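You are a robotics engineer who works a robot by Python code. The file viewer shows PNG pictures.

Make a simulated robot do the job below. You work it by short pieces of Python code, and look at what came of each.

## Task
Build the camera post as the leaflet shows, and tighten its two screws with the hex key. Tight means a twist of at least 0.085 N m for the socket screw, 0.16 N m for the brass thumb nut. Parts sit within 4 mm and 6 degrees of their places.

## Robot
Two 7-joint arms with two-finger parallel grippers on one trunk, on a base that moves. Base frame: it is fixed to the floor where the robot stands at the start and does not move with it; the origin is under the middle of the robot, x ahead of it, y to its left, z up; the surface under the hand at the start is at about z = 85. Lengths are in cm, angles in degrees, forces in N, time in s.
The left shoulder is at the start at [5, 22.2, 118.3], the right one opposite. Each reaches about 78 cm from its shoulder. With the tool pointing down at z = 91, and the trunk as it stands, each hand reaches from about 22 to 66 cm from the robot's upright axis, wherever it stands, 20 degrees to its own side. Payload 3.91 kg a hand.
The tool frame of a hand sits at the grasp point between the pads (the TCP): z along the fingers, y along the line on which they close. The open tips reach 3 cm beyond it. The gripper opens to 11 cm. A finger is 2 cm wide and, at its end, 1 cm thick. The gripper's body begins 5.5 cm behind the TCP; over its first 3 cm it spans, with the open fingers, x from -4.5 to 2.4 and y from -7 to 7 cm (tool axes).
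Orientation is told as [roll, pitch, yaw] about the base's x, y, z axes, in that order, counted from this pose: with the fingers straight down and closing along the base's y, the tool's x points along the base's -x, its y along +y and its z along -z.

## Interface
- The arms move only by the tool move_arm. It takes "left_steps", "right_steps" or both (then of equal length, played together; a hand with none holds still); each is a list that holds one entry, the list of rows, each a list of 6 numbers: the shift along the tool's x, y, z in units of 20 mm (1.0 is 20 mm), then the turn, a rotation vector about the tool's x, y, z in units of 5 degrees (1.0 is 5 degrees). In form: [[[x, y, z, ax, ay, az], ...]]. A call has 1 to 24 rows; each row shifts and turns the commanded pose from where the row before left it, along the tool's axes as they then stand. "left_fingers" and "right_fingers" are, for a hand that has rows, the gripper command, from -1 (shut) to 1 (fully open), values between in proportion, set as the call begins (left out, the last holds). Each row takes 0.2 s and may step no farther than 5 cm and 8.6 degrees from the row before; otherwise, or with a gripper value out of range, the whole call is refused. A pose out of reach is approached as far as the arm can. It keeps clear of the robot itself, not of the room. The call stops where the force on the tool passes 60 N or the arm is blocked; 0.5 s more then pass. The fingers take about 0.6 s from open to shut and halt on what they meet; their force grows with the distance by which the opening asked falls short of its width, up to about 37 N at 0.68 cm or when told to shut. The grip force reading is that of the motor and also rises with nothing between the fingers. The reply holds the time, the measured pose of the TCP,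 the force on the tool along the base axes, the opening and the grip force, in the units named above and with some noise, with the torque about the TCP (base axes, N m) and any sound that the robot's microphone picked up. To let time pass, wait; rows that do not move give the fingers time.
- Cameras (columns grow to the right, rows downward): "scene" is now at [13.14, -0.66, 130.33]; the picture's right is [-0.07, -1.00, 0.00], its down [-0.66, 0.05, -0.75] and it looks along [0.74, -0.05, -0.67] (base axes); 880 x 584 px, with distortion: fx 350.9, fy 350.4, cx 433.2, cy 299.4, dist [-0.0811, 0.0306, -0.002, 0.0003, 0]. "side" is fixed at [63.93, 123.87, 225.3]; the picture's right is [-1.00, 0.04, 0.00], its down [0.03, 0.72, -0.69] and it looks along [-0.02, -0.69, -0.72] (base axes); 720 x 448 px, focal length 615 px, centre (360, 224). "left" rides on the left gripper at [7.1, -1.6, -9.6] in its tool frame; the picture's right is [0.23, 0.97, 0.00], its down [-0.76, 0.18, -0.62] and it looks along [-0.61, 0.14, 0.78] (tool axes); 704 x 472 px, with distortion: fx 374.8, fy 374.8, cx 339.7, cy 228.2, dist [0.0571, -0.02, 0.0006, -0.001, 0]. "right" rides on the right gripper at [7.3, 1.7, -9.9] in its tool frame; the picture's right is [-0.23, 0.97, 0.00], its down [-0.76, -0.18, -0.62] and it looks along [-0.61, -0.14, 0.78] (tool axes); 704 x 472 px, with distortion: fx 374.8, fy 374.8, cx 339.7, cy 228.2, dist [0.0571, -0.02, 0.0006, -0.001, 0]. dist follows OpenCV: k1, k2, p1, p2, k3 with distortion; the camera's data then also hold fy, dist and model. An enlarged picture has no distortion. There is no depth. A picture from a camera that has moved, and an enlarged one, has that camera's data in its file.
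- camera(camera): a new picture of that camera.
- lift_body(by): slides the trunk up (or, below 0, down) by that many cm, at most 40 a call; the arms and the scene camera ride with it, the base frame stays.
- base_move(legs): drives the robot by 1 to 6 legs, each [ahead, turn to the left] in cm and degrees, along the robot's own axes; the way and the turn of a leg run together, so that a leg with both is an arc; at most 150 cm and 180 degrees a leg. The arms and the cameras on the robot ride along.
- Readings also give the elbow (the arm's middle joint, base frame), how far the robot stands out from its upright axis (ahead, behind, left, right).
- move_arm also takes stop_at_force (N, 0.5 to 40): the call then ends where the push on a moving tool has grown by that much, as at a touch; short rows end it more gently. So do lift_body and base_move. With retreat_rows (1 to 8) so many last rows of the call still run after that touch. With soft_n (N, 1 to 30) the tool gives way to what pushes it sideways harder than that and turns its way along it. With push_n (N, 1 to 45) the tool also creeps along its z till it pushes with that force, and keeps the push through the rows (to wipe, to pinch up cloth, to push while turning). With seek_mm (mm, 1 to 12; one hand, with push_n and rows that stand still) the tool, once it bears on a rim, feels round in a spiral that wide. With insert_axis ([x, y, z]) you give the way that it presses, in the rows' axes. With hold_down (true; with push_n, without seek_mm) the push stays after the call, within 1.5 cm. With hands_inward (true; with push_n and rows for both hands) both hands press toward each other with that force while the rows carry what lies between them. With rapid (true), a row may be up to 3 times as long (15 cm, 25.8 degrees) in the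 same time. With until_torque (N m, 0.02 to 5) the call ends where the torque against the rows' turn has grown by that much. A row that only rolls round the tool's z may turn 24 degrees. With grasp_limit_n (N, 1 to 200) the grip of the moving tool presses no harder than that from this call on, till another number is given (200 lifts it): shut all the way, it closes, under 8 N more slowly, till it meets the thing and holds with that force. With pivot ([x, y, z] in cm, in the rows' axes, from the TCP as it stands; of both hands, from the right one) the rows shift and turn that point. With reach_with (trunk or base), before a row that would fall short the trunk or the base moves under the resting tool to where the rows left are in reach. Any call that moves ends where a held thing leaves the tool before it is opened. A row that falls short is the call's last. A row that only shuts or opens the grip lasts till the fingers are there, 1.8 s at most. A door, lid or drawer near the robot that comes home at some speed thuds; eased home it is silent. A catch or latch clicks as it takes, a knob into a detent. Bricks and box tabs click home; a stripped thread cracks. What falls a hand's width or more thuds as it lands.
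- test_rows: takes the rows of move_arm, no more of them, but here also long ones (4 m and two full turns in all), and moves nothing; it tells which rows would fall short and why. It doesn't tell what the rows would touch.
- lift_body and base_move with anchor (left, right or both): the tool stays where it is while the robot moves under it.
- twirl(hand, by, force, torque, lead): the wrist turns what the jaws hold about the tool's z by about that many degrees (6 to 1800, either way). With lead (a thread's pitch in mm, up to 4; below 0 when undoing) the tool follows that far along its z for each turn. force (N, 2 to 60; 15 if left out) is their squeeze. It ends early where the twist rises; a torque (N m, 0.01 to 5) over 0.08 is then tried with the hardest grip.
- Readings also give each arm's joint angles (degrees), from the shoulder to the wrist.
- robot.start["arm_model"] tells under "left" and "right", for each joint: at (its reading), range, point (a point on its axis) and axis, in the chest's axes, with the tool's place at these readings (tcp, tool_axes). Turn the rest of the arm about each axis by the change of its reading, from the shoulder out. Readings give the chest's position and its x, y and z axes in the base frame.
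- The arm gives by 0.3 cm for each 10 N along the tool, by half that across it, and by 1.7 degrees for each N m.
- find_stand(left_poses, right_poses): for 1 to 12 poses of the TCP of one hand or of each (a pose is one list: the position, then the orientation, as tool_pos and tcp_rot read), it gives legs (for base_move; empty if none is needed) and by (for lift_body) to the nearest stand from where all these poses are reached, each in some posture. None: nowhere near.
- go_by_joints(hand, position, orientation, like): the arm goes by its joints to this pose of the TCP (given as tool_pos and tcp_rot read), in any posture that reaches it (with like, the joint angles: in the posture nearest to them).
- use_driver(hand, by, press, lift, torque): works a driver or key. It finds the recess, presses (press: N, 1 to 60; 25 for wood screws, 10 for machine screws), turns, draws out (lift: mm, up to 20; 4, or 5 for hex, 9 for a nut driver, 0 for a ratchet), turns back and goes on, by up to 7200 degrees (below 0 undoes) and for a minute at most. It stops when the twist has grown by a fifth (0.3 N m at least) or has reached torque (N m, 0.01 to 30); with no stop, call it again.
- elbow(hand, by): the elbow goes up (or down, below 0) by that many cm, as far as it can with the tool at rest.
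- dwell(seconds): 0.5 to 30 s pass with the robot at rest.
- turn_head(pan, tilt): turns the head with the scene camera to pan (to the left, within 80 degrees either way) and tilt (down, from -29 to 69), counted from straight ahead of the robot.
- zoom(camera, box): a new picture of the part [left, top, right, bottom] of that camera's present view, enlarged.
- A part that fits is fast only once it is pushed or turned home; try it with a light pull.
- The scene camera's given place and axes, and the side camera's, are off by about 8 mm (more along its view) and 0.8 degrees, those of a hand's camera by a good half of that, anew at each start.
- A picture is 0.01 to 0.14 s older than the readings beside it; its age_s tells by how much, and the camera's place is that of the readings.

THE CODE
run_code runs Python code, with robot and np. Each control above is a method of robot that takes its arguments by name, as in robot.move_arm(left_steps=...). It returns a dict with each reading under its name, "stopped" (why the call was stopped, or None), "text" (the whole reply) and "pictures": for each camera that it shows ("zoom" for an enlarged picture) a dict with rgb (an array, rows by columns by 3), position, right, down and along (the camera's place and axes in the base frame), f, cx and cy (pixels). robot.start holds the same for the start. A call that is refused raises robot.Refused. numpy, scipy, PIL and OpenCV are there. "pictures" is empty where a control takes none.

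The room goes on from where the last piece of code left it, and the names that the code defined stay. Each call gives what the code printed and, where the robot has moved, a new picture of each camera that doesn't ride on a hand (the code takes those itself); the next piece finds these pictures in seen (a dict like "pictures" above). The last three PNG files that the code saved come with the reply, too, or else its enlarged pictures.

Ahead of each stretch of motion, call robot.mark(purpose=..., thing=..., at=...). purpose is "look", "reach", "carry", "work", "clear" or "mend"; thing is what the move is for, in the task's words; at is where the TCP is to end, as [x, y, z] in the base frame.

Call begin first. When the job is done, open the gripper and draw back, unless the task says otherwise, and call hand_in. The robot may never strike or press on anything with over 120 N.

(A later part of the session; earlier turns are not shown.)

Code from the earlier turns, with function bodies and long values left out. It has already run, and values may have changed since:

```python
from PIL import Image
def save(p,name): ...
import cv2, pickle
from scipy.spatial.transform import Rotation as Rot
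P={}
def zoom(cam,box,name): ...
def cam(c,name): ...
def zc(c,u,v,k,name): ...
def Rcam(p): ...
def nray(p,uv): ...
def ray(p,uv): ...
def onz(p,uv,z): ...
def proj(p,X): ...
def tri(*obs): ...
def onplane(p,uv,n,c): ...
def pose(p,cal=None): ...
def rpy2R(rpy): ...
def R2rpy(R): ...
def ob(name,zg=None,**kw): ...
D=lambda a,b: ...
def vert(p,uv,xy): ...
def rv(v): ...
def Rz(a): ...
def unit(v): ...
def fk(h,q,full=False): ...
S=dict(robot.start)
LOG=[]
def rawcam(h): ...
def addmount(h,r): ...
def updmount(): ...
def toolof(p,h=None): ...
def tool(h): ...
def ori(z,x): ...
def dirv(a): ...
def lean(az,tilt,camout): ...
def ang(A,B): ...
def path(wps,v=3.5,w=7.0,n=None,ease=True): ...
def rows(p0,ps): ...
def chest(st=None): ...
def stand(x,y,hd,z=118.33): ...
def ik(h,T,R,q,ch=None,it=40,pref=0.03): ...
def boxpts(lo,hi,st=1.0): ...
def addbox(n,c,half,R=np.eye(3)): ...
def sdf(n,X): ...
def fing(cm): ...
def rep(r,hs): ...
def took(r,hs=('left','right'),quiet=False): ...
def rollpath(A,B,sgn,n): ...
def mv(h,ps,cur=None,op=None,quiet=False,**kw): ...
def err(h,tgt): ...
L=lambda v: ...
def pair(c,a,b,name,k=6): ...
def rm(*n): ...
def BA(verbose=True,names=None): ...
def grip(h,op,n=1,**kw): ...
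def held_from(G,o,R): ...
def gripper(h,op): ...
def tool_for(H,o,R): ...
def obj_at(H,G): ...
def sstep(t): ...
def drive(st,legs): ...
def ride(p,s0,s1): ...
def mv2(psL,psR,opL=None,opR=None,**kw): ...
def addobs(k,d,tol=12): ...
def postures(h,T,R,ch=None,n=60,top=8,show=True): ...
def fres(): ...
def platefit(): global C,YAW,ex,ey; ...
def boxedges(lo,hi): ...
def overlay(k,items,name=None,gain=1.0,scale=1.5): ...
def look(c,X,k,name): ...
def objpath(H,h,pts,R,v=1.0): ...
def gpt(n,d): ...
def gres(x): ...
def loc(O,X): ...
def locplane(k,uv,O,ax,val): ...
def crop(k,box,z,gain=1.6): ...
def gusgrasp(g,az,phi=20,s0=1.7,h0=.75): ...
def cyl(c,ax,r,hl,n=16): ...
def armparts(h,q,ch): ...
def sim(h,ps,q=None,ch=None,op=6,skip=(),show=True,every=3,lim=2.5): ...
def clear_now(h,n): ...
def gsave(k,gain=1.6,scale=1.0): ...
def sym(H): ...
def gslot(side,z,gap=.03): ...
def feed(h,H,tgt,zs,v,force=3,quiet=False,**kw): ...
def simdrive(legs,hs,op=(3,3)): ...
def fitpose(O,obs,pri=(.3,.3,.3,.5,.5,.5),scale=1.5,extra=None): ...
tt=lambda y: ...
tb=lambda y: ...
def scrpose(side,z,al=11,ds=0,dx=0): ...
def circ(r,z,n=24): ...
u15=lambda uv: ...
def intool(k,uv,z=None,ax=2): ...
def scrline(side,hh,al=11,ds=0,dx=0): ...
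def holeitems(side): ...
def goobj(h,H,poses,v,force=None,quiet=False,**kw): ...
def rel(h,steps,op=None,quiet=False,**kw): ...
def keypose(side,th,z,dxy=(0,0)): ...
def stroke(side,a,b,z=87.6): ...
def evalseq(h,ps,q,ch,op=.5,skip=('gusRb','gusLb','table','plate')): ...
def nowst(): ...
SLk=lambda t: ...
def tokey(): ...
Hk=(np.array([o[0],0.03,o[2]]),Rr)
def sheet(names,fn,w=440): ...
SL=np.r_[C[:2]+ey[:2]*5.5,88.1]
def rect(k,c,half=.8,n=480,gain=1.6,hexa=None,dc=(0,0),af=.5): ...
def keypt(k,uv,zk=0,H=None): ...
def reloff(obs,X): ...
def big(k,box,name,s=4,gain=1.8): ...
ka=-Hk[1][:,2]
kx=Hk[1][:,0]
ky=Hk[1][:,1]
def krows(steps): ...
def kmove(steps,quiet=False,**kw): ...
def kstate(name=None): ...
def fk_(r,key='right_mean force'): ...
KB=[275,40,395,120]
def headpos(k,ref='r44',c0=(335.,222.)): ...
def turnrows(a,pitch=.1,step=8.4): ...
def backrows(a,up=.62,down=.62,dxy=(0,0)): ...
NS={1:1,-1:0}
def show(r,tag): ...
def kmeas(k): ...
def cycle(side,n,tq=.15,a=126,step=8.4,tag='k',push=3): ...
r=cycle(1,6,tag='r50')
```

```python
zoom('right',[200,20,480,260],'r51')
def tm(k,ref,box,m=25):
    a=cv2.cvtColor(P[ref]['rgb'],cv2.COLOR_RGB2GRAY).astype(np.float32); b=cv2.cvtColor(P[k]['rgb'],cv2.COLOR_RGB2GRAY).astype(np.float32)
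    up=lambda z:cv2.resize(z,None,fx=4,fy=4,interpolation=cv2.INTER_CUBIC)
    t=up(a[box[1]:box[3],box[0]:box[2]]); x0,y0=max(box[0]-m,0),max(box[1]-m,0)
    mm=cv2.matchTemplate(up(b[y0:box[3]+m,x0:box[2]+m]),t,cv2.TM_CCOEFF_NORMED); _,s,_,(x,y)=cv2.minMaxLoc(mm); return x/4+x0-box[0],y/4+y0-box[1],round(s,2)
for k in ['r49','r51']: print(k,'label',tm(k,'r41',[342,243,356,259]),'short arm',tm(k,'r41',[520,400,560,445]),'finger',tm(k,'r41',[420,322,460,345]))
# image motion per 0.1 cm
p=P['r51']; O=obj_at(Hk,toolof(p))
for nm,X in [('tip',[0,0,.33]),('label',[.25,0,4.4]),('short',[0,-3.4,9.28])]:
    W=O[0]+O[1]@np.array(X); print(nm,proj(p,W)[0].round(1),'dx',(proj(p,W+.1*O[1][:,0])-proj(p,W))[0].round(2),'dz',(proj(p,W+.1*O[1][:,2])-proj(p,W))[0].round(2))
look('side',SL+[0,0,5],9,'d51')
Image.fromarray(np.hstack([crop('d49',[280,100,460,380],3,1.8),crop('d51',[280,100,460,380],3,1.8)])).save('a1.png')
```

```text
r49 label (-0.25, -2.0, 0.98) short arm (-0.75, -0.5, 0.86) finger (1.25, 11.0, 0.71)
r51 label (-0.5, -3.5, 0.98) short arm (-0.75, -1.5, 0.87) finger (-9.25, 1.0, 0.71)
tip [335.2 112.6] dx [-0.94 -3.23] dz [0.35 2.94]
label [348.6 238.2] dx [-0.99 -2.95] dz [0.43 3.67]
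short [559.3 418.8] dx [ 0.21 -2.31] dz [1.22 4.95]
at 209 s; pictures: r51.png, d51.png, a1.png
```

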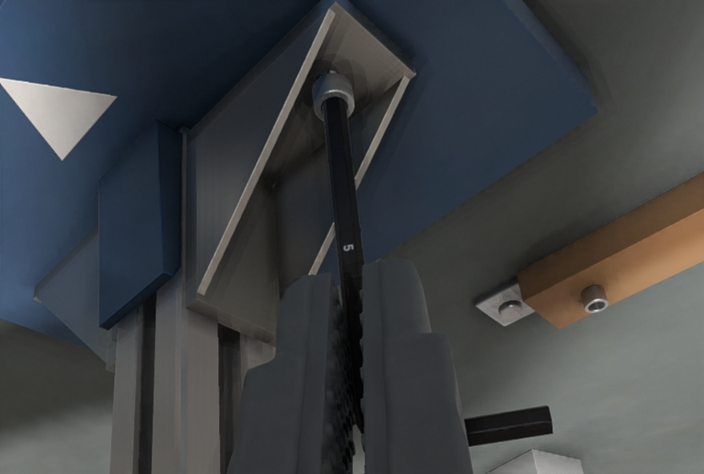

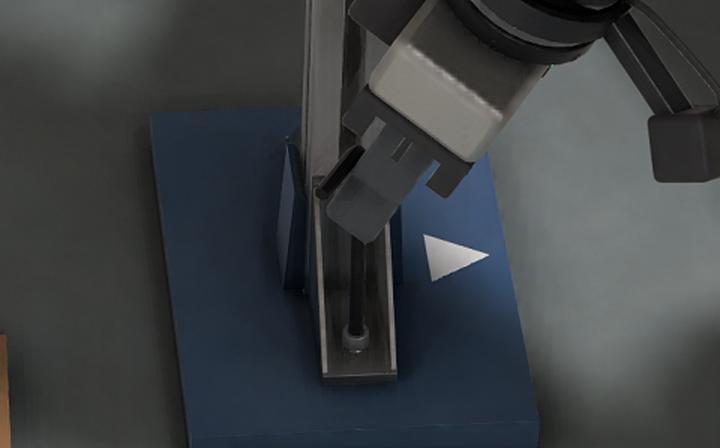

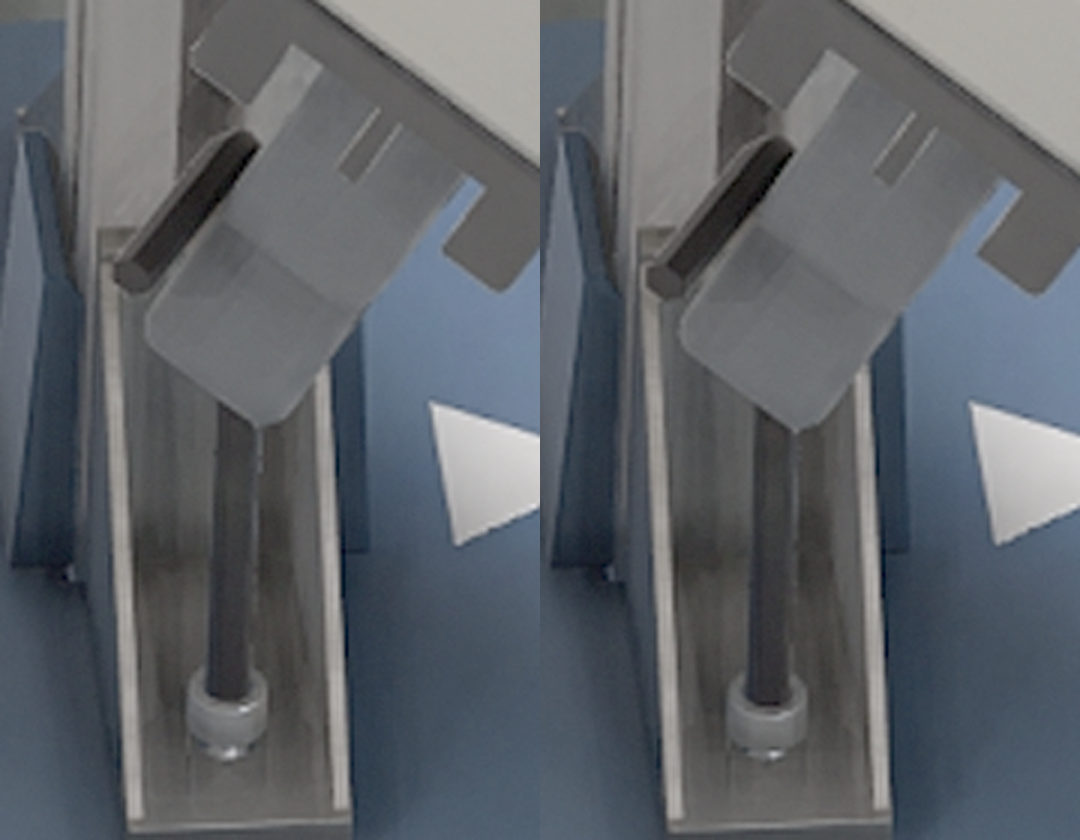

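```python
for l in LOG[-22:]:
    G=(np.array(l['right_tool_pos']),rpy2R(l['right_tcp_rot'])); O=obj_at(Hk,G)
    rel_=G[0]-np.array(l['chest position'])
    print(l['time'],O[0].round(2),'az',np.degrees(np.arctan2(O[1][1,0],O[1][0,0])).round(1),'tilt',np.degrees(O[1][:2,2]).round(2),'chest',l['chest position'],l['right_opening'])
for k in ['r44','r45_2','r47','r47_0','r47_1','r48e','r48s','r50e','r50s']:
    O=obj_at(Hk,toolof(P[k])); print(k,O[0].round(2),np.degrees(O[1][:2,2]).round(2))
print(tm('r50s','r47',[520,80,580,135]),tm('r48s','r47',[520,80,580,135]),tm('r47_1','r47',[520,80,580,135]),tm('r47_0','r47',[520,80,580,135]))
print(tm('r50e','r45_2',[110,225,175,275]),tm('r48e','r45_2',[110,225,175,275]))
```

```text
142.7 [37.21 42.67 89.1 ] az -136.4 tilt [  7.45 -56.81] chest [13.21, 0.4, 122.44] 0.43
146.3 [53.89 -5.36 94.59] az 166.8 tilt [ 0.24 -0.06] chest [13.23, 0.36, 122.41] 0.43
148.3 [ 45.43 -24.87  94.65] az 136.7 tilt [ 0.31 -0.17] chest [13.22, 0.4, 122.4] 0.43
149.9 [ 47.74 -31.9   88.57] az 141.7 tilt [-0.06 -0.3 ] chest [13.04, 0.52, 122.31] 0.43
152.9 [ 47.61 -31.79  87.82] az 144.1 tilt [-0.1  -0.38] chest [13.02, 0.51, 122.31] 0.43
154.5 [ 47.67 -31.92  87.7 ] az 104.3 tilt [-0.13  0.13] chest [13.01, 0.53, 122.32] 0.43
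156.2 [ 47.9  -31.84  87.73] az 64.2 tilt [-0.23 -0.05] chest [13.15, 0.53, 122.22] 0.43
157.8 [ 47.79 -31.86  87.68] az 24.1 tilt [-0.17  0.02] chest [13.14, 0.54, 122.22] 0.43
161.7 [ 47.76 -31.91  88.24] az 144.2 tilt [-0.07 -0.17] chest [13.17, 0.52, 122.22] 0.43
163.0 [ 47.74 -31.82  87.82] az 150.2 tilt [-0.14 -0.34] chest [13.09, 0.47, 122.62] 0.43
166.4 [ 47.68 -31.95  87.7 ] az 24.1 tilt [ 0.02 -0.39] chest [13.14, 0.45, 122.25] 0.46
170.7 [ 47.7  -32.15  87.74] az 150.2 tilt [ 0.12 -0.49] chest [13.11, 0.38, 122.16] 0.46
174.0 [ 47.69 -31.96  87.67] az 24.4 tilt [-0.  -0.1] chest [13.12, 0.37, 122.11] 0.46
178.3 [ 47.69 -31.95  87.75] az 149.9 tilt [-0.41 -0.39] chest [13.16, 0.53, 122.37] 0.46
181.7 [ 47.75 -31.95  87.66] az 24.0 tilt [ 0.18 -0.02] chest [13.16, 0.54, 122.37] 0.46
186.1 [ 47.71 -31.88  87.65] az 150.0 tilt [ 0.03 -0.23] chest [13.16, 0.53, 122.32] 0.48
189.5 [ 47.68 -31.94  87.67] az 24.0 tilt [ 0.03 -0.18] chest [13.13, 0.52, 122.32] 0.46
193.9 [ 47.75 -31.93  87.59] az 150.2 tilt [-0.06 -0.39] chest [13.06, 0.45, 122.15] 0.47
197.3 [ 47.6  -31.94  87.55] az 24.5 tilt [ 0.04 -0.18] chest [13.04, 0.43, 122.15] 0.47
201.6 [ 47.74 -32.01  87.73] az 150.0 tilt [ 0.07 -0.36] chest [13.06, 0.53, 122.31] 0.47
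205.0 [ 47.61 -31.88  87.52] az 24.1 tilt [0.36 0.06] chest [13.04, 0.52, 122.31] 0.47
209.3 [ 47.77 -31.94  87.63] az 150.2 tilt [-0.01 -0.31] chest [13.13, 0.39, 122.06] 0.47
r44 [ 47.56 -31.97  87.75] [-0.05  0.01]
r45_2 [ 47.51 -32.03  87.75] [ 0.03 -0.06]
r47 [ 47.7  -31.93  87.74] [-0.15  0.03]
r47_0 [ 47.81 -32.11  87.71] [ 0.06 -0.2 ]
r47_1 [ 47.75 -32.03  87.83] [-0.37 -0.16]
r48e [ 47.73 -31.94  87.67] [ 0.32 -0.11]
r48s [ 47.75 -32.16  87.71] [-0.02  0.03]
r50e [ 47.69 -32.03  87.64] [ 0.42 -0.14]
r50s [ 47.82 -32.04  87.78] [ 0.04 -0.02]
(0.25, 1.75, 1.0) (2.0, -0.5, 1.0) (3.5, -3.75, 1.0) (4.0, -0.5, 1.0)
(0.25, 4.0, 0.99) (2.75, 1.5, 0.98)
at 209 s; pictures: none, as the robot has not moved
```

```python
def backrows(a,up=.62,down=.62,dxy=(0,0)):
    a-=4; n=int(np.ceil(a/8.55)); return [(0,0,up*.35,3),(0,0,up*.65,1)]+[(0,0,0,a/n)]*(n-1)+[(dxy[0],dxy[1],0,a/n),(0,0,-down+.34,0),(0,0,-.2,0),(0,0,-.14,0)]
def cycle(side,n,tq=.15,a=126,step=8.4,tag='k',push=4,dxy=(0,0)):
    for i in range(n):
        rw=[(0,0,0,s[3]) for s in turnrows(a,step=step)]
        if i==0: rw[0]=(dxy[0],dxy[1],0,rw[0][3])
        r=kmove(rw,until_torque=tq,push_n=push,insert_axis=[float(v) for v in ka],quiet=True); show(r,'turn')
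        zoom('right',KB,tag+'e'); he=kmeas(tag+'e')
        if r['stopped']: print(he); return r
        NS[side]+=1; f0=fk_(r)
        r=kmove(backrows(a,up=.7,down=.63),stop_at_force=5,quiet=True); show(r,'seat')
        zoom('right',KB,tag+'s'); hp=kmeas(tag+'s'); print(NS,np.array(he),np.array(hp),kstate()[1].round(1),np.round(r['right_joint angles']),r['right_elbow'])
        if r['stopped'] or abs(hp[0]-he[0])>10 or max(np.linalg.norm(fk_(r)[:2]),np.linalg.norm(f0[:2]))>3.2: return r
    return r
r=cycle(1,6,tag='r52',dxy=(0,.05)); zoom('right',[200,20,480,260],'r52w'); print('label',tm('r52w','r41',[342,243,356,259]),'short arm',tm('r52w','r41',[520,400,560,445]))
```

```text
turn stop  Fk [-2.  -1.5  5. ] Mz 0.02 t 212.7 op 0.47
seat stop  Fk [ 0.1 -0.4  2.2] Mz 0.0 t 216.8 op 0.47
{1: 8, -1: 0} [177.5 306.  320. ] [176.2 304.  319. ] 150.4 [  96.   48. -116.  124. -125.   70.  -84.] [23.05, -49.04, 123.55]
turn stop  Fk [-1.6 -0.5  5.5] Mz 0.0 t 220.3 op 0.47
seat stop  Fk [0.9 0.3 1.5] Mz 0.0 t 224.5 op 0.48
{1: 9, -1: 0} [175.2 305.  320. ] [174.4 303.  318. ] 150.5 [  95.   48. -114.  124. -125.   71.  -85.] [23.13, -49.23, 123.19]
turn stop  Fk [-2.3 -1.1  4.4] Mz 0.03 t 228.0 op 0.47
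seat stop  Fk [ 0.1 -0.3  1.3] Mz -0.02 t 232.3 op 0.48
{1: 10, -1: 0} [173. 305. 320.] [171.4 302.  318. ] 150.5 [  96.   48. -116.  124. -125.   70.  -84.] [23.09, -49.03, 123.38]
turn stop  Fk [-1.9 -2.3  3.1] Mz 0.01 t 235.7 op 0.47
seat stop  Fk [-0.8  0.4  2.1] Mz 0.0 t 240.1 op 0.48
{1: 11, -1: 0} [170.2 304.  319. ] [169.7 301.  317. ] 150.4 [  94.   48. -114.  124. -126.   72.  -85.] [23.11, -49.27, 122.82]
turn stop  Fk [-3.4 -0.1  4.8] Mz 0.0 t 243.6 op 0.47
seat stop stopped in row 20 (right hand): the force on the tool change Fk [-0.3 -0.2  0.7] Mz 0.0 t 248.2 op 0.48
{1: 12, -1: 0} [167.9 303.  318. ] [143. 301. 317.] 150.5 [  96.   48. -115.  124. -125.   71.  -84.] [23.36, -48.87, 123.71]
label (-0.75, -6.0, 0.97) short arm (-0.75, -0.75, 0.83)
at 248 s; pictures: scene, side, r52e.png, r52s.png, r52w.png
```

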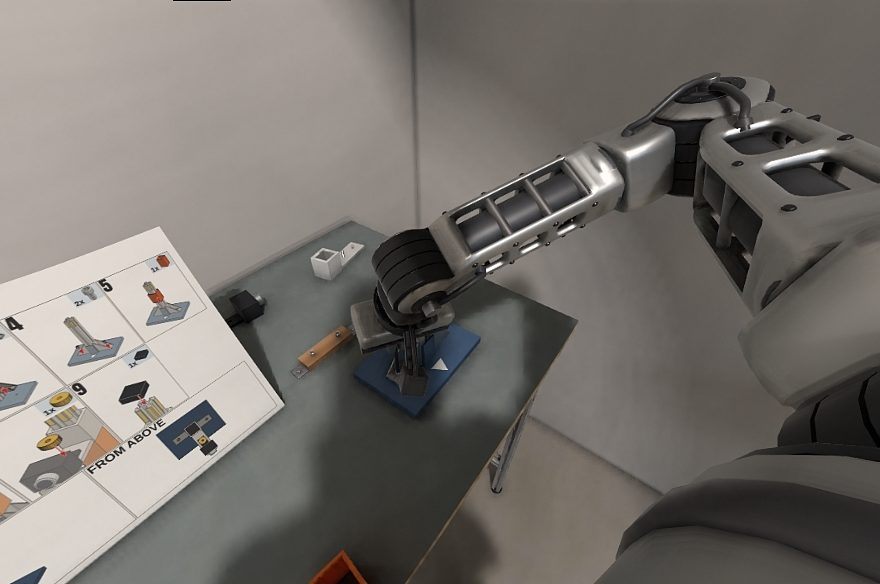

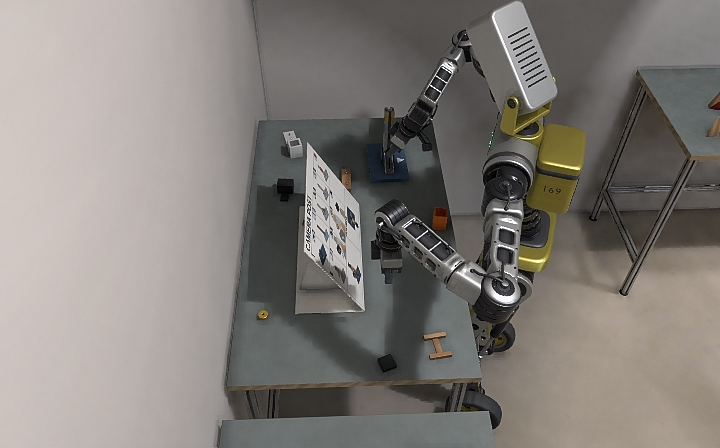

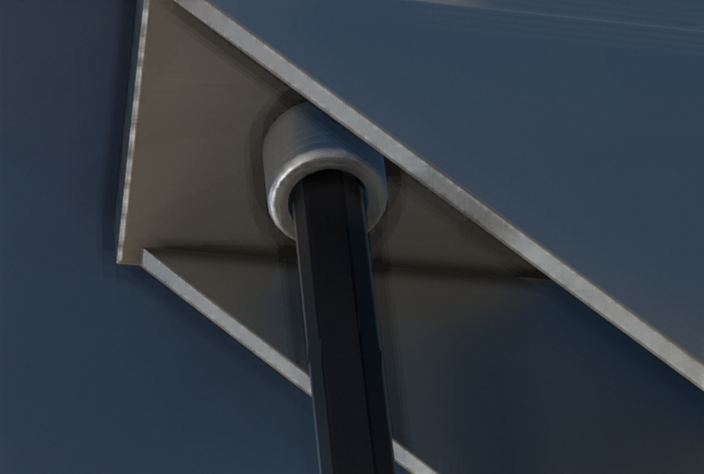

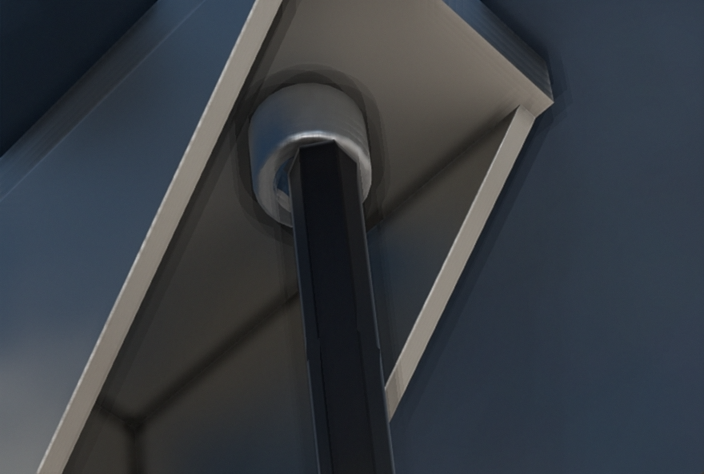

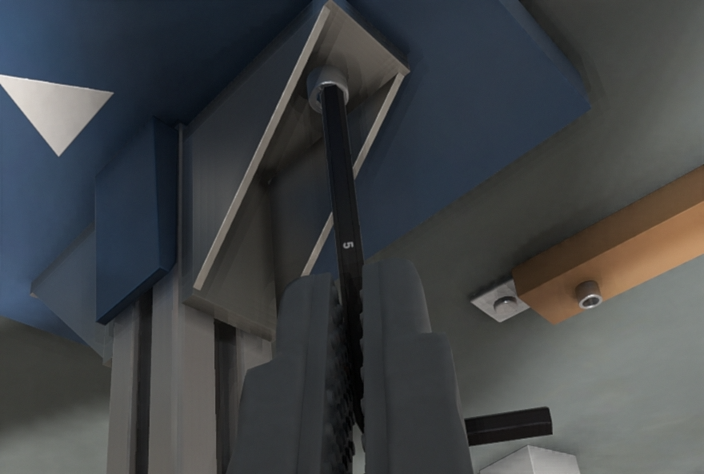

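```python
def samebox(k,name):
    p=P[k]; c=p['cam']; p0=robot.camera(camera=c)['pictures'][c]
    H_,W_=p['rgb'].shape[:2]; s=p['f']/p0['f']
    d=np.array(p['along']); u=p0['cx']+p0['f']*(d@p0['right'])/(d@p0['along']); v=p0['cy']+p0['f']*(d@p0['down'])/(d@p0['along'])
    return zc(c,u,v,s,name)
print({k:v for k,v in P['d43'].items() if k not in('rgb','rd')})
look('side',SL+[0,0,1],14,'d53'); look('side',SL+[0,0,5],9,'d53w')
print('arrow',tm('d53','d43',[450,100,580,195]),'plate corner',tm('d53','d43',[600,370,670,440]), tm('d53w','d49',[410,225,500,290]))
Image.fromarray(np.hstack([crop('d43',[270,0,450,360],3,1.8),crop('d53',[270,0,450,360],3,1.8)])).save('a1.png')
Image.fromarray(np.hstack([crop('d49',[280,100,460,380],3,1.8),crop('d53w',[280,100,460,380],3,1.8)])).save('a2.png')
big('r52s',[230,70,430,250],'a3')
```

```text
{'position': array([ 63.93, 123.87, 225.3 ]), 'right': array([-0.999,  0.036,  0.   ]), 'down': array([ 0.026,  0.722, -0.691]), 'along': array([-0.025, -0.691, -0.723]), 'f': 8616.1, 'cx': -48.8, 'cy': 1044.4, 'age_s': 0.055, 'cam': 'side'}
arrow (0.0, 0.0, 1.0) plate corner (0.25, 0.25, 0.92) (0.0, 0.0, 1.0)
at 248 s; pictures: a1.png, a2.png, a3.png
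```

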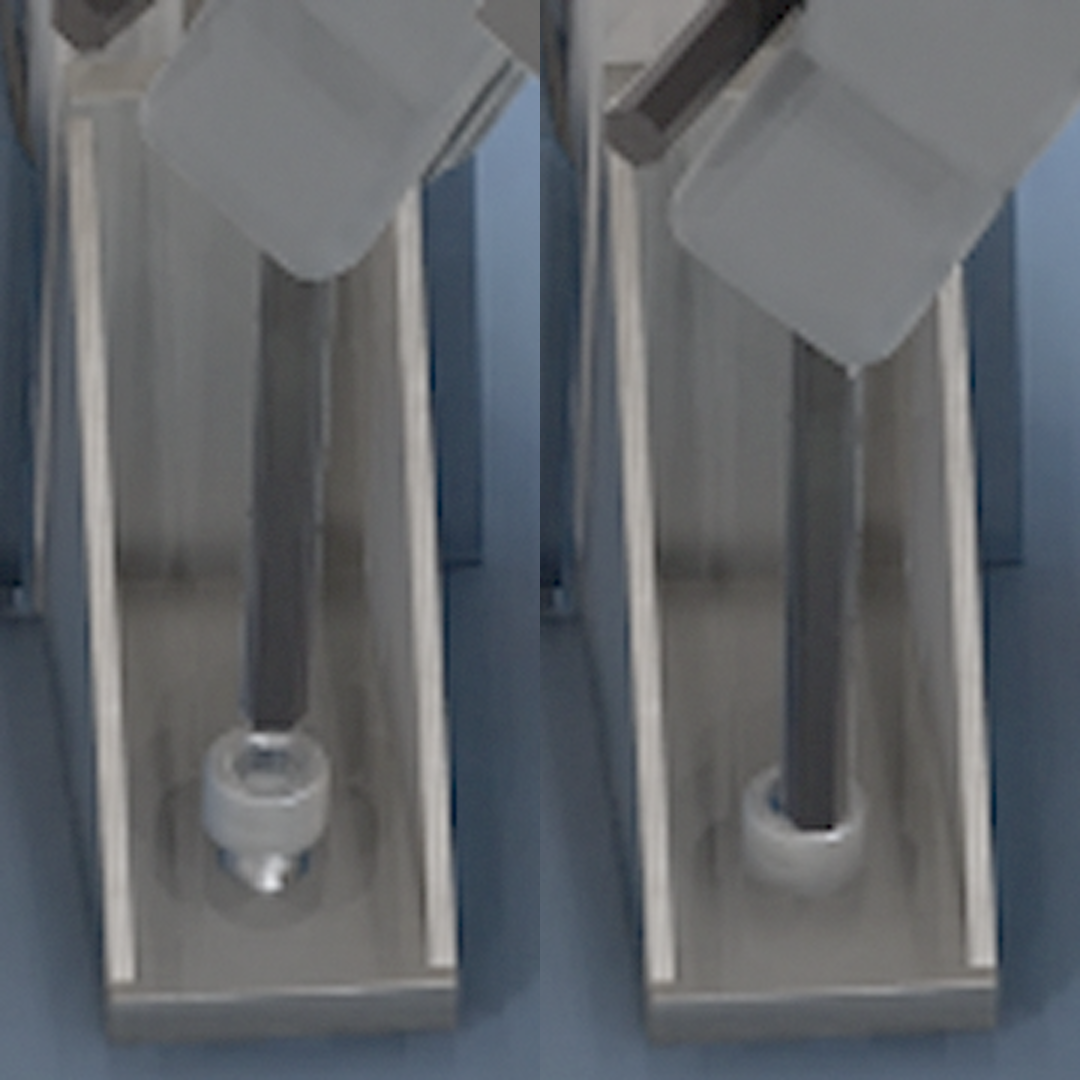

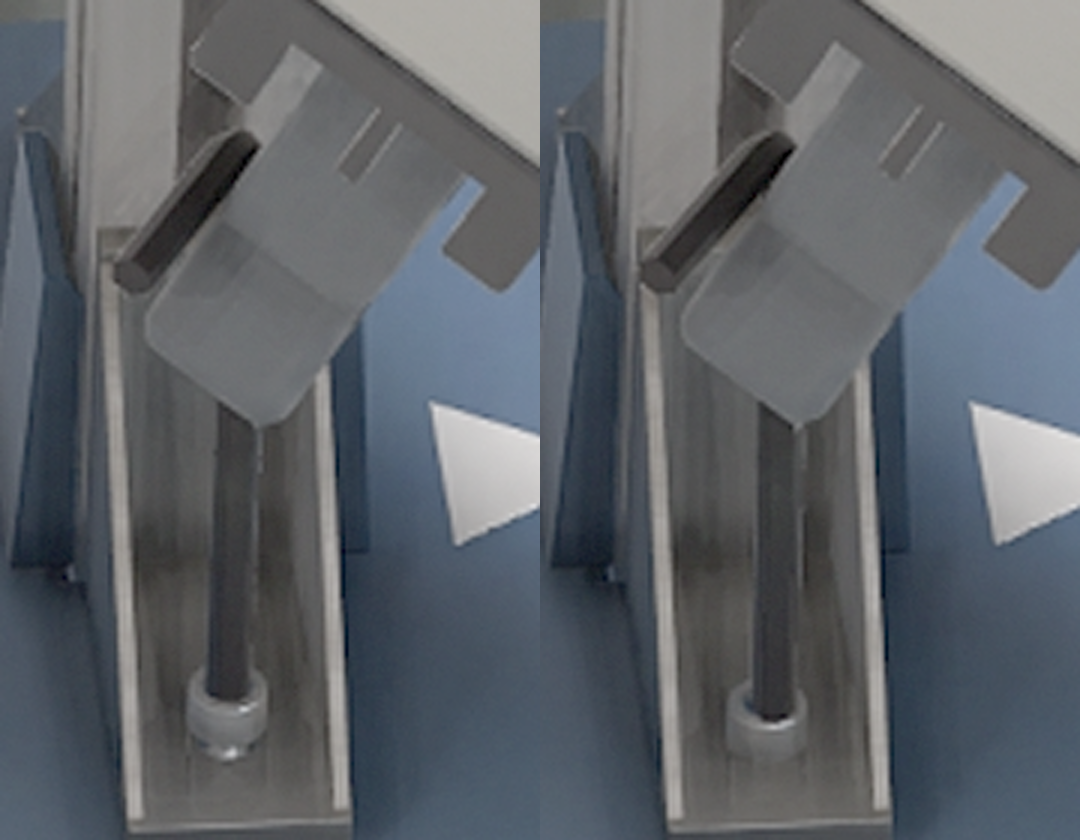

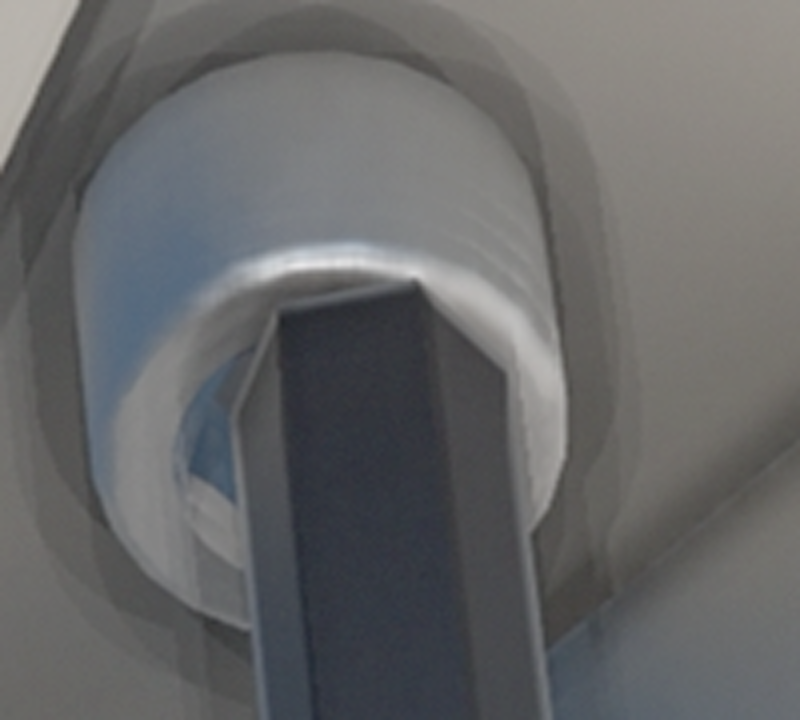

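```python
Hk0=(Hk[0].copy(),Hk[1].copy())
def Hmod(a,g,phi,dy=0,roll=0):
    "key slid out by a, shifted g in x at 7 cm from the tip, swung phi deg (tip toward +x)"
    Rr=Rot.from_rotvec([0,-np.radians(phi),0]).as_matrix()@Rz(roll); c=np.array([g,0,7-a]); return Hk0[0]+Hk0[1]@(c+Rr@np.array([0,0,-7.])+[0,dy,0]),Hk0[1]@Rr
def shaft(k,rows_):
    g=cv2.cvtColor(P[k]['rgb'],cv2.COLOR_RGB2GRAY).astype(float); o=[]
    for y in rows_:
        rw=g[y-3:y+4,345:385].mean(0); d=np.gradient(rw); i=int(np.argmin(d[:22])); j=18+int(np.argmax(d[18:]))
        o.append((y,345+i,345+j))
    return o
print(shaft('d43',[100,120,150,180,210,230])); print(shaft('d53',[130,150,180,210,240]))
for k,Hs in [('d43',[Hk0]),('d53',[Hk0,Hmod(.05,.03,2.5)])]:
    for H in Hs:
        O=obj_at(H,toolof(P['r43' if k=='d43' else 'r52s'])); a=proj(P[k],O[0])[0]; b=proj(P[k],O[0]+O[1][:,2]*4)[0]; print(k,a.round(1),b.round(1),'slope',((b[0]-a[0])/(a[1]-b[1])).round(3))
tipuv=(230+(231+510)/8-.375,70+(412+372)/8-.375); print(tipuv)
print([keypt('r52s',tipuv,z,Hk0).round(3) for z in (0,-.05,-.1,-.2)])
x,res=reloff([('r52s',tipuv,(230+342/4-.375,70+457/4-.375)),('d53',(270+(820-540)/3,812/3),(270+(805-540)/3,806/3))],SL-[0,0,.4]); O=obj_at(Hk0,toolof(P['r52s'])); print(x,O[1].T@x,res)
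```

```text
[(100, 356, 379), (120, 356, 377), (150, 354, 373), (180, 354, 374), (210, 351, 373), (230, 352, 372)]
[(130, 354, 374), (150, 353, 374), (180, 352, 371), (210, 351, 371), (240, 351, 372)]
d43 [361.9 242.3] [367.5 114.6] slope 0.044
d53 [355.8 267.6] [362.  140.9] slope 0.049
d53 [368.3 273.2] [368.1 144.5] slope -0.002
(322.25, 167.625)
[array([ 0.29 , -0.011,  0.   ]), array([ 0.248, -0.006, -0.05 ]), array([ 0.206,  0.   , -0.1  ]), array([ 0.122,  0.011, -0.2  ])]
[-0.118  0.184  0.064] [ 0.193 -0.102  0.064] [-0.035  0.345  0.528  0.952]
at 248 s; pictures: none, as the robot has not moved
```

```python
def setH(H):
    global Hk,ka,kx,ky
    Hk=H; ka=-Hk[1][:,2]; kx=Hk[1][:,0]; ky=Hk[1][:,1]
def krows(steps):
    return [[float(a) for a in np.r_[Hk[1]@np.array(s[:3],float)/2,(-ka*s[3]+ky*(s[4] if len(s)>4 else 0))/5]] for s in steps]
setH(Hmod(.1,.045,1.3)); print(Hk0[1].T@(Hk[0]-Hk0[0]), keypt('r52s',tipuv))
robot.mark(purpose='mend',thing='hex key in the left socket screw',at=L(np.array(S['right_tool_pos'])+[0,0,-.35]))
r=kmove([(-.03,.02,.1,0,0),(-.16,.08,0,0,1.3),(0,0,-.12,0),(0,0,-.12,0),(0,0,-.1,0),(0,0,-.08,0),(0,0,-.05,0),(0,0,0,0),(0,0,0,0)],stop_at_force=4,quiet=True); show(r,'seat')
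zoom('right',KB,'r54'); print(kmeas('r54'), kstate()[0])
```

```text
[ 0.204  0.    -0.098] [ 0.004 -0.    -0.   ]
seat stop  Fk [ 0.8 -0.3  0.1] Mz 0.01 t 250.2 op 0.48
[np.float64(164.4), 302, 317] (array([ 47.563, -32.035,  87.419]), array([[-0.87 , -0.494,  0.001],
       [ 0.494, -0.87 , -0.003],
       [ 0.002, -0.002,  1.   ]]))
at 250 s; pictures: scene, side, r54.png
```

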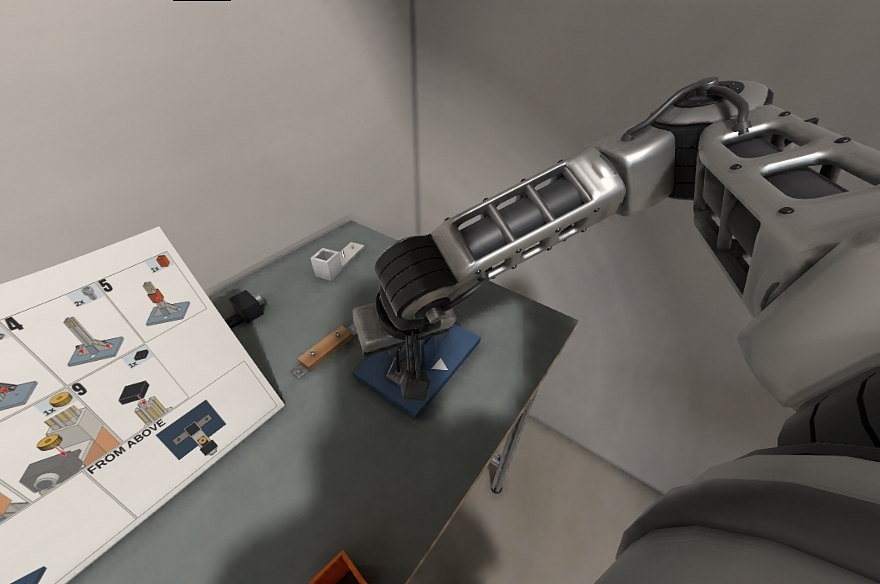

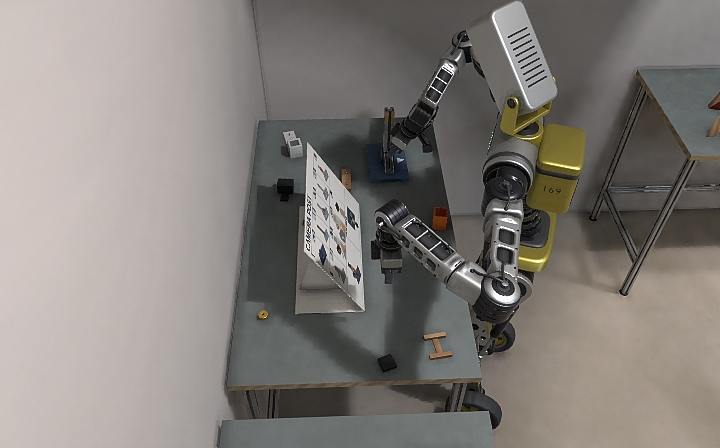

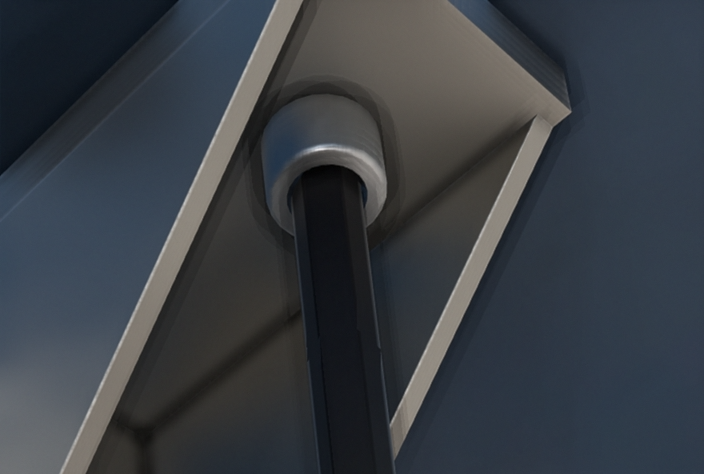

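```python
def gray(k): return cv2.GaussianBlur(cv2.cvtColor(P[k]['rgb'],cv2.COLOR_RGB2GRAY).astype(np.float32),(0,0),.8)
def tippos(k):
    g=gray(k); rw=g[245:256].mean(0); d=np.gradient(rw); xl=285+int(np.argmin(d[285:320])); 
    c=g[:,xl+12:xl+26].mean(1); dark=np.median(c[215:260]); y=230
    while y>100 and c[y]<dark+10: y-=1
    return xl,round(y+1-(dark+10-c[y+1])/(c[y]-c[y+1]),1)
print([ (k,tippos(k)) for k in ['r43','r46','r52s']])
print([ (k,tm(k,'r43',[275,75,380,125],45)) for k in ['r46','r44','r52s','r54']])
def turn(a=126,feed=.036,pre=0,tq=.12,step=8.4,dxy=(0,0)):
    n=int(np.ceil(a/step-1e-6)); rw=[[0,0,-feed/n,-a/n] for i in range(n)]; rw[0][2]-=pre; rw[0][0]+=dxy[0]; rw[0][1]+=dxy[1]
    r=kmove(rw,until_torque=tq,quiet=True); show(r,'turn'); return r
def back(a=126,up=.68):
    b=a-4; n=int(np.ceil(b/8.55)); r=kmove([(0,0,up*.35,3),(0,0,up*.65,1)]+[(0,0,0,b/n)]*n,quiet=True); return r
robot.mark(purpose='work',thing='left socket screw',at=L(S['right_tool_pos']))
r=turn(pre=.02); zoom('right',KB,'r55e'); print(kmeas('r55e'))
if not r['stopped']:
    NS[1]+=1; r=back(); zoom('right',KB,'r55'); print(tippos('r55'),tm('r55','r43',[275,75,380,125],55)); big('r55',[230,50,430,230],'a1')
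```

```text
[('r43', (301, np.float32(174.4))), ('r46', (301, np.float32(172.7))), ('r52s', (297, np.float32(144.9)))]
[('r46', (-3.5, 13.5, 0.98)), ('r44', (-25.5, 1.0, 0.43)), ('r52s', (-14.0, 30.5, 0.69)), ('r54', (-0.5, 43.75, 0.92))]
turn stop  Fk [0.3 0.3 0.6] Mz 0.0 t 253.7 op 0.47
[np.float64(162.0), 300, 316]
(295, np.float32(141.1)) (-8.0, -24.0, 0.97)
at 257 s; pictures: scene, side, r55e.png, r55.png, a1.png
```

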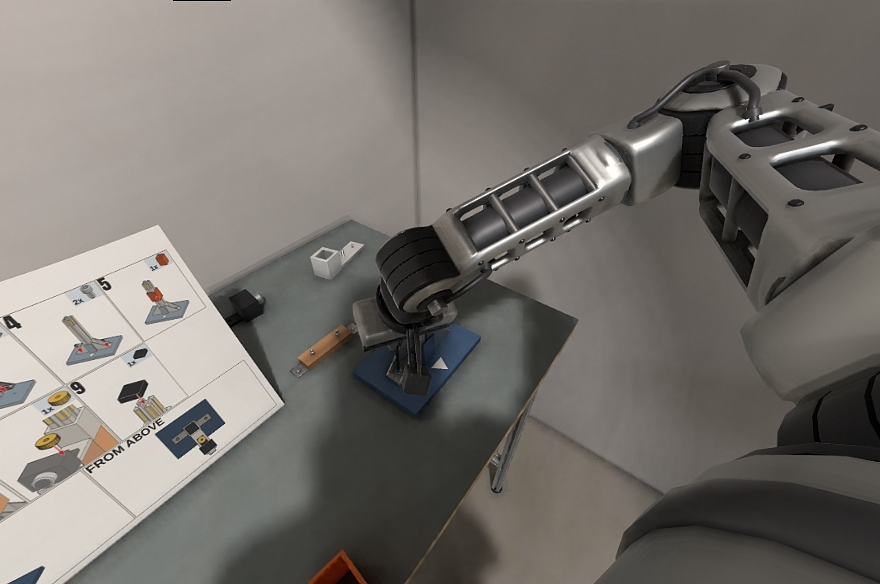

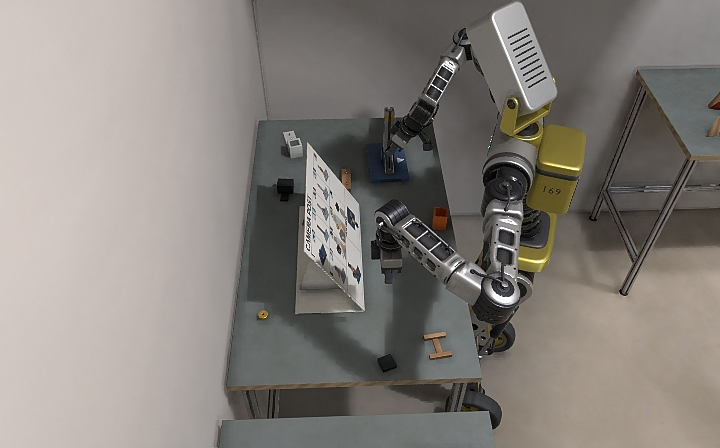

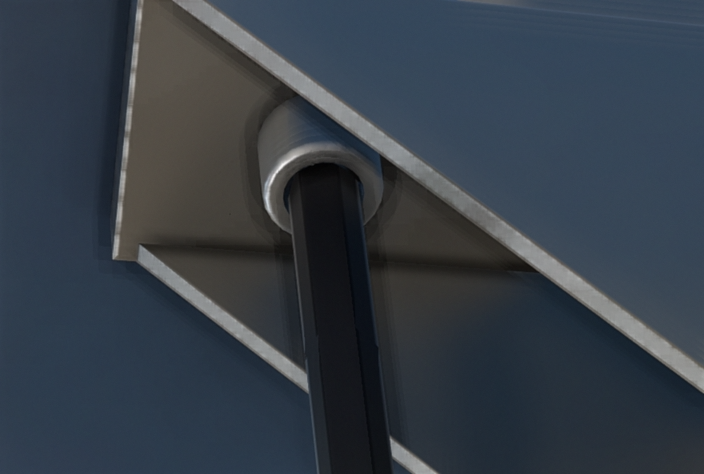

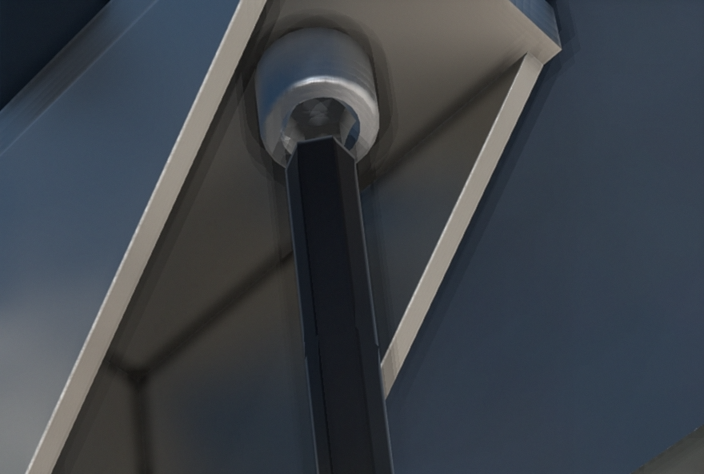

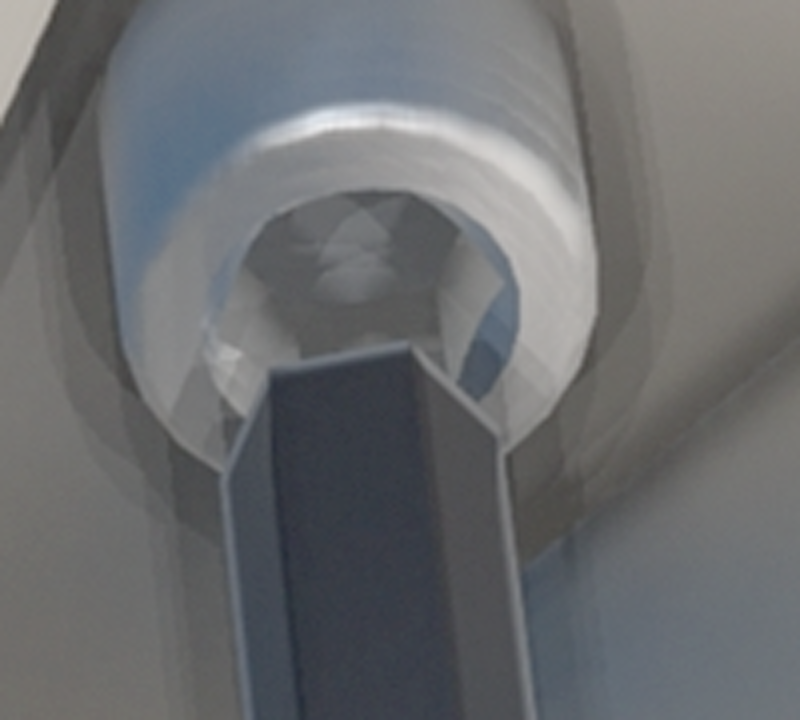

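```python
def retip(k):
    xl,y=tippos(k); uv=(329.0+(xl-301)*1.25,195+(y-174.4)); e=keypt(k,uv,0,Hk0)[0]
    f=e/.29; setH(Hmod(.1*f,.045*f,1.3*f)); return uv,f
def aim(k,h,ref='r43',c0=(329.25,151.1),box=[275,75,380,125]):
    uv,f=retip(k); dx,dy,s=tm(k,ref,box,60); off=keypt(k,(c0[0]+dx,c0[1]+dy),-h)[:2]-keypt(k,uv,0)[:2]
    print('aim off',off.round(3),'match',s,'creep',round(f,2)); return off,s
def seat(off,down=.68):
    r=kmove([(off[0],off[1],-down+.42,0),(0,0,-.17,0),(0,0,-.15,0),(0,0,-.1,0)],stop_at_force=4.5,quiet=True); show(r,'seat'); return r
def cyc(side,n,k,tq=.12,step=8.4,a=126,**kw):
    "starts and ends lifted at the start angle, unless a stop comes"
    for i in range(n):
        off,s=aim(k,.36,**kw)
        if s<.8 or np.abs(off).max()>.25: return None
        r=seat(off*.75); zoom('right',KB,k+'s'); ms=kmeas(k+'s')
        if r['stopped']: print(ms); return r
        fz=fk_(r)[2]
        r=turn(a=a,feed=.033,pre=float(np.clip((1.2-fz)*.02,-.04,.025)),tq=tq,step=step); zoom('right',KB,k+'e'); print(NS[side]+1,np.array(ms),np.array(kmeas(k+'e')))
        if r['stopped']: return r
        NS[side]+=1; r=back(a); zoom('right',KB,k)
    return r
r=cyc(1,2,'r55',step=7)
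print(r and r['stopped'])
```

```text
aim off [ 0.023 -0.036] match 0.97 creep 1.2
seat stop  Fk [-0.  -0.1  0.8] Mz 0.02 t 258.5 op 0.48
turn stop  Fk [-0.8 -0.1 -0.2] Mz 0.05 t 262.5 op 0.48
14 [159.7 300.  316. ] [159.4 301.  317. ]
aim off [-0.048  0.002] match 0.97 creep 1.28
seat stop  Fk [-0.4 -0.2  0.5] Mz -0.02 t 267.5 op 0.48
turn stop  Fk [ 0.2 -1.3  0.2] Mz 0.04 t 271.4 op 0.47
15 [157.9 300.  316. ] [156.5 301.  317. ]
None
at 275 s; pictures: scene, side, r55s.png, r55e.png, r55.png
```

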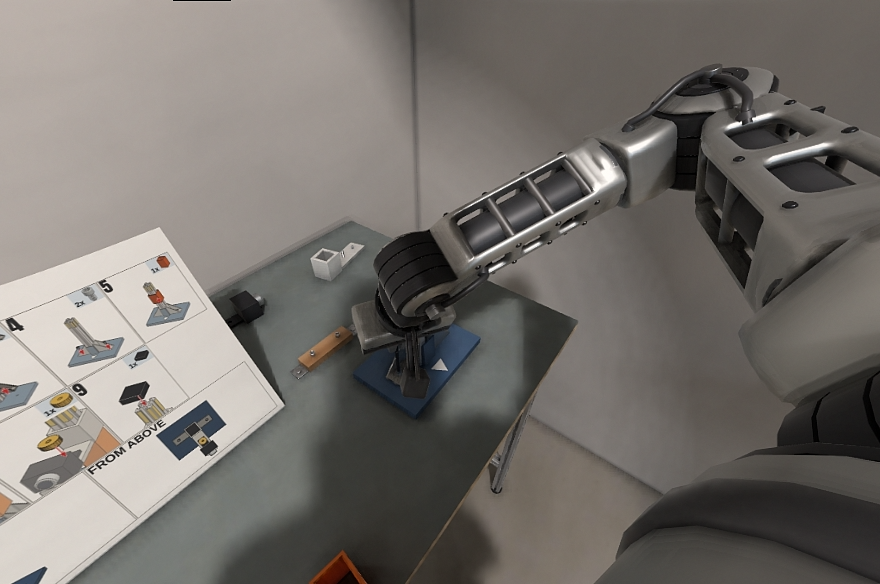

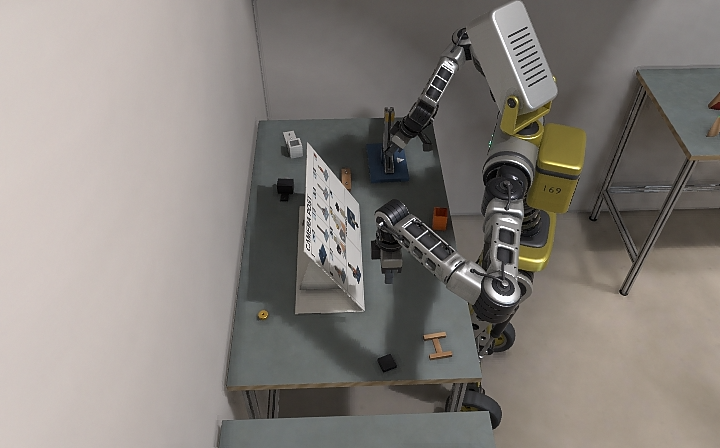

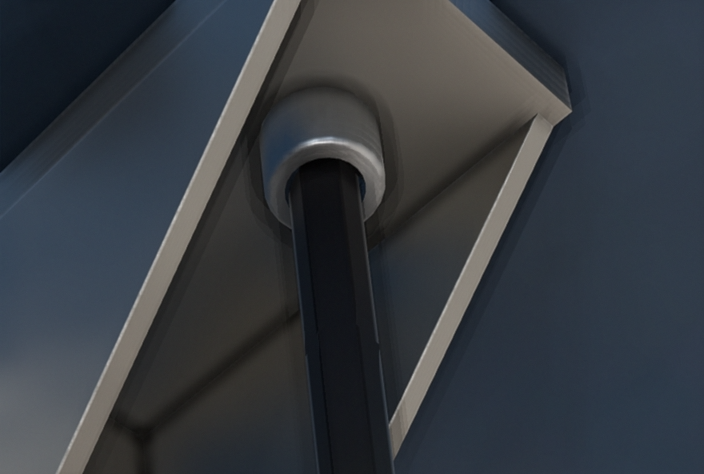

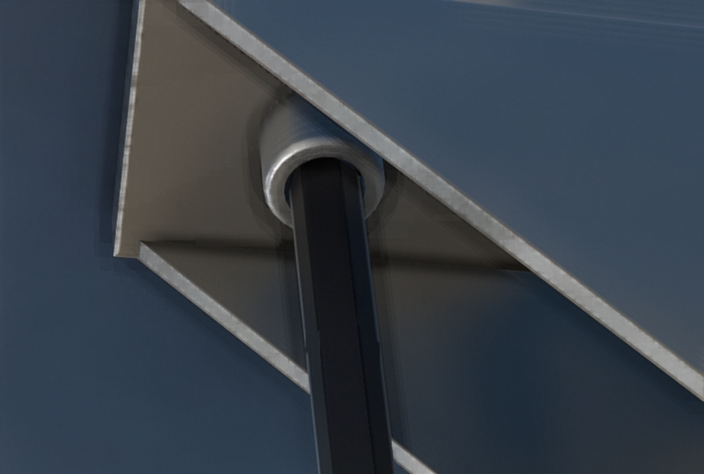

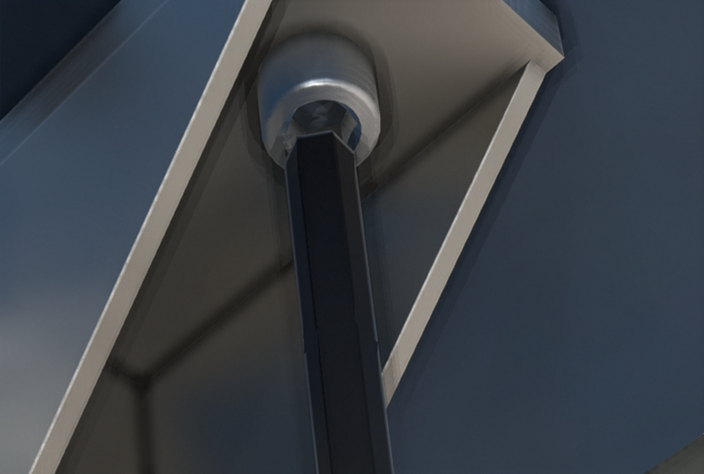

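```python
r=cyc(1,2,'r55',step=5.3,tq=.1)
print(r and r['stopped'], kstate()[1])
if r and r['stopped']: print({k:v for k,v in r.items() if 'torque' in k or 'twist' in k or 'stop' in k})
```

```text
aim off [-0.063 -0.027] match 0.96 creep 1.37
seat stop  Fk [-0.2  0.3 -0.3] Mz -0.03 t 276.2 op 0.48
turn stop stopped in row 14 (right hand): the torque grew by the amoun Fk [-0.4  0.   0.6] Mz 0.01 t 280.4 op 0.45
16 [156.9 300.  316. ] [151.5 310.  325. ]
stopped in row 14 (right hand): the torque grew by the amount asked; the commanded pose is now the measured one 81.43741768360121
{'stopped': 'stopped in row 14 (right hand): the torque grew by the amount asked; the commanded pose is now the measured one', 'left_ft_torque': [-0.02, -0.02, 0.0], 'right_ft_torque': [0.01, 0.03, 0.01], 'stops so far': 1, 'stopped in row 14 (right hand)': 'the torque grew by the amount asked; the commanded pose is now the measured one'}
at 280 s; pictures: scene, side, r55s.png, r55e.png
```

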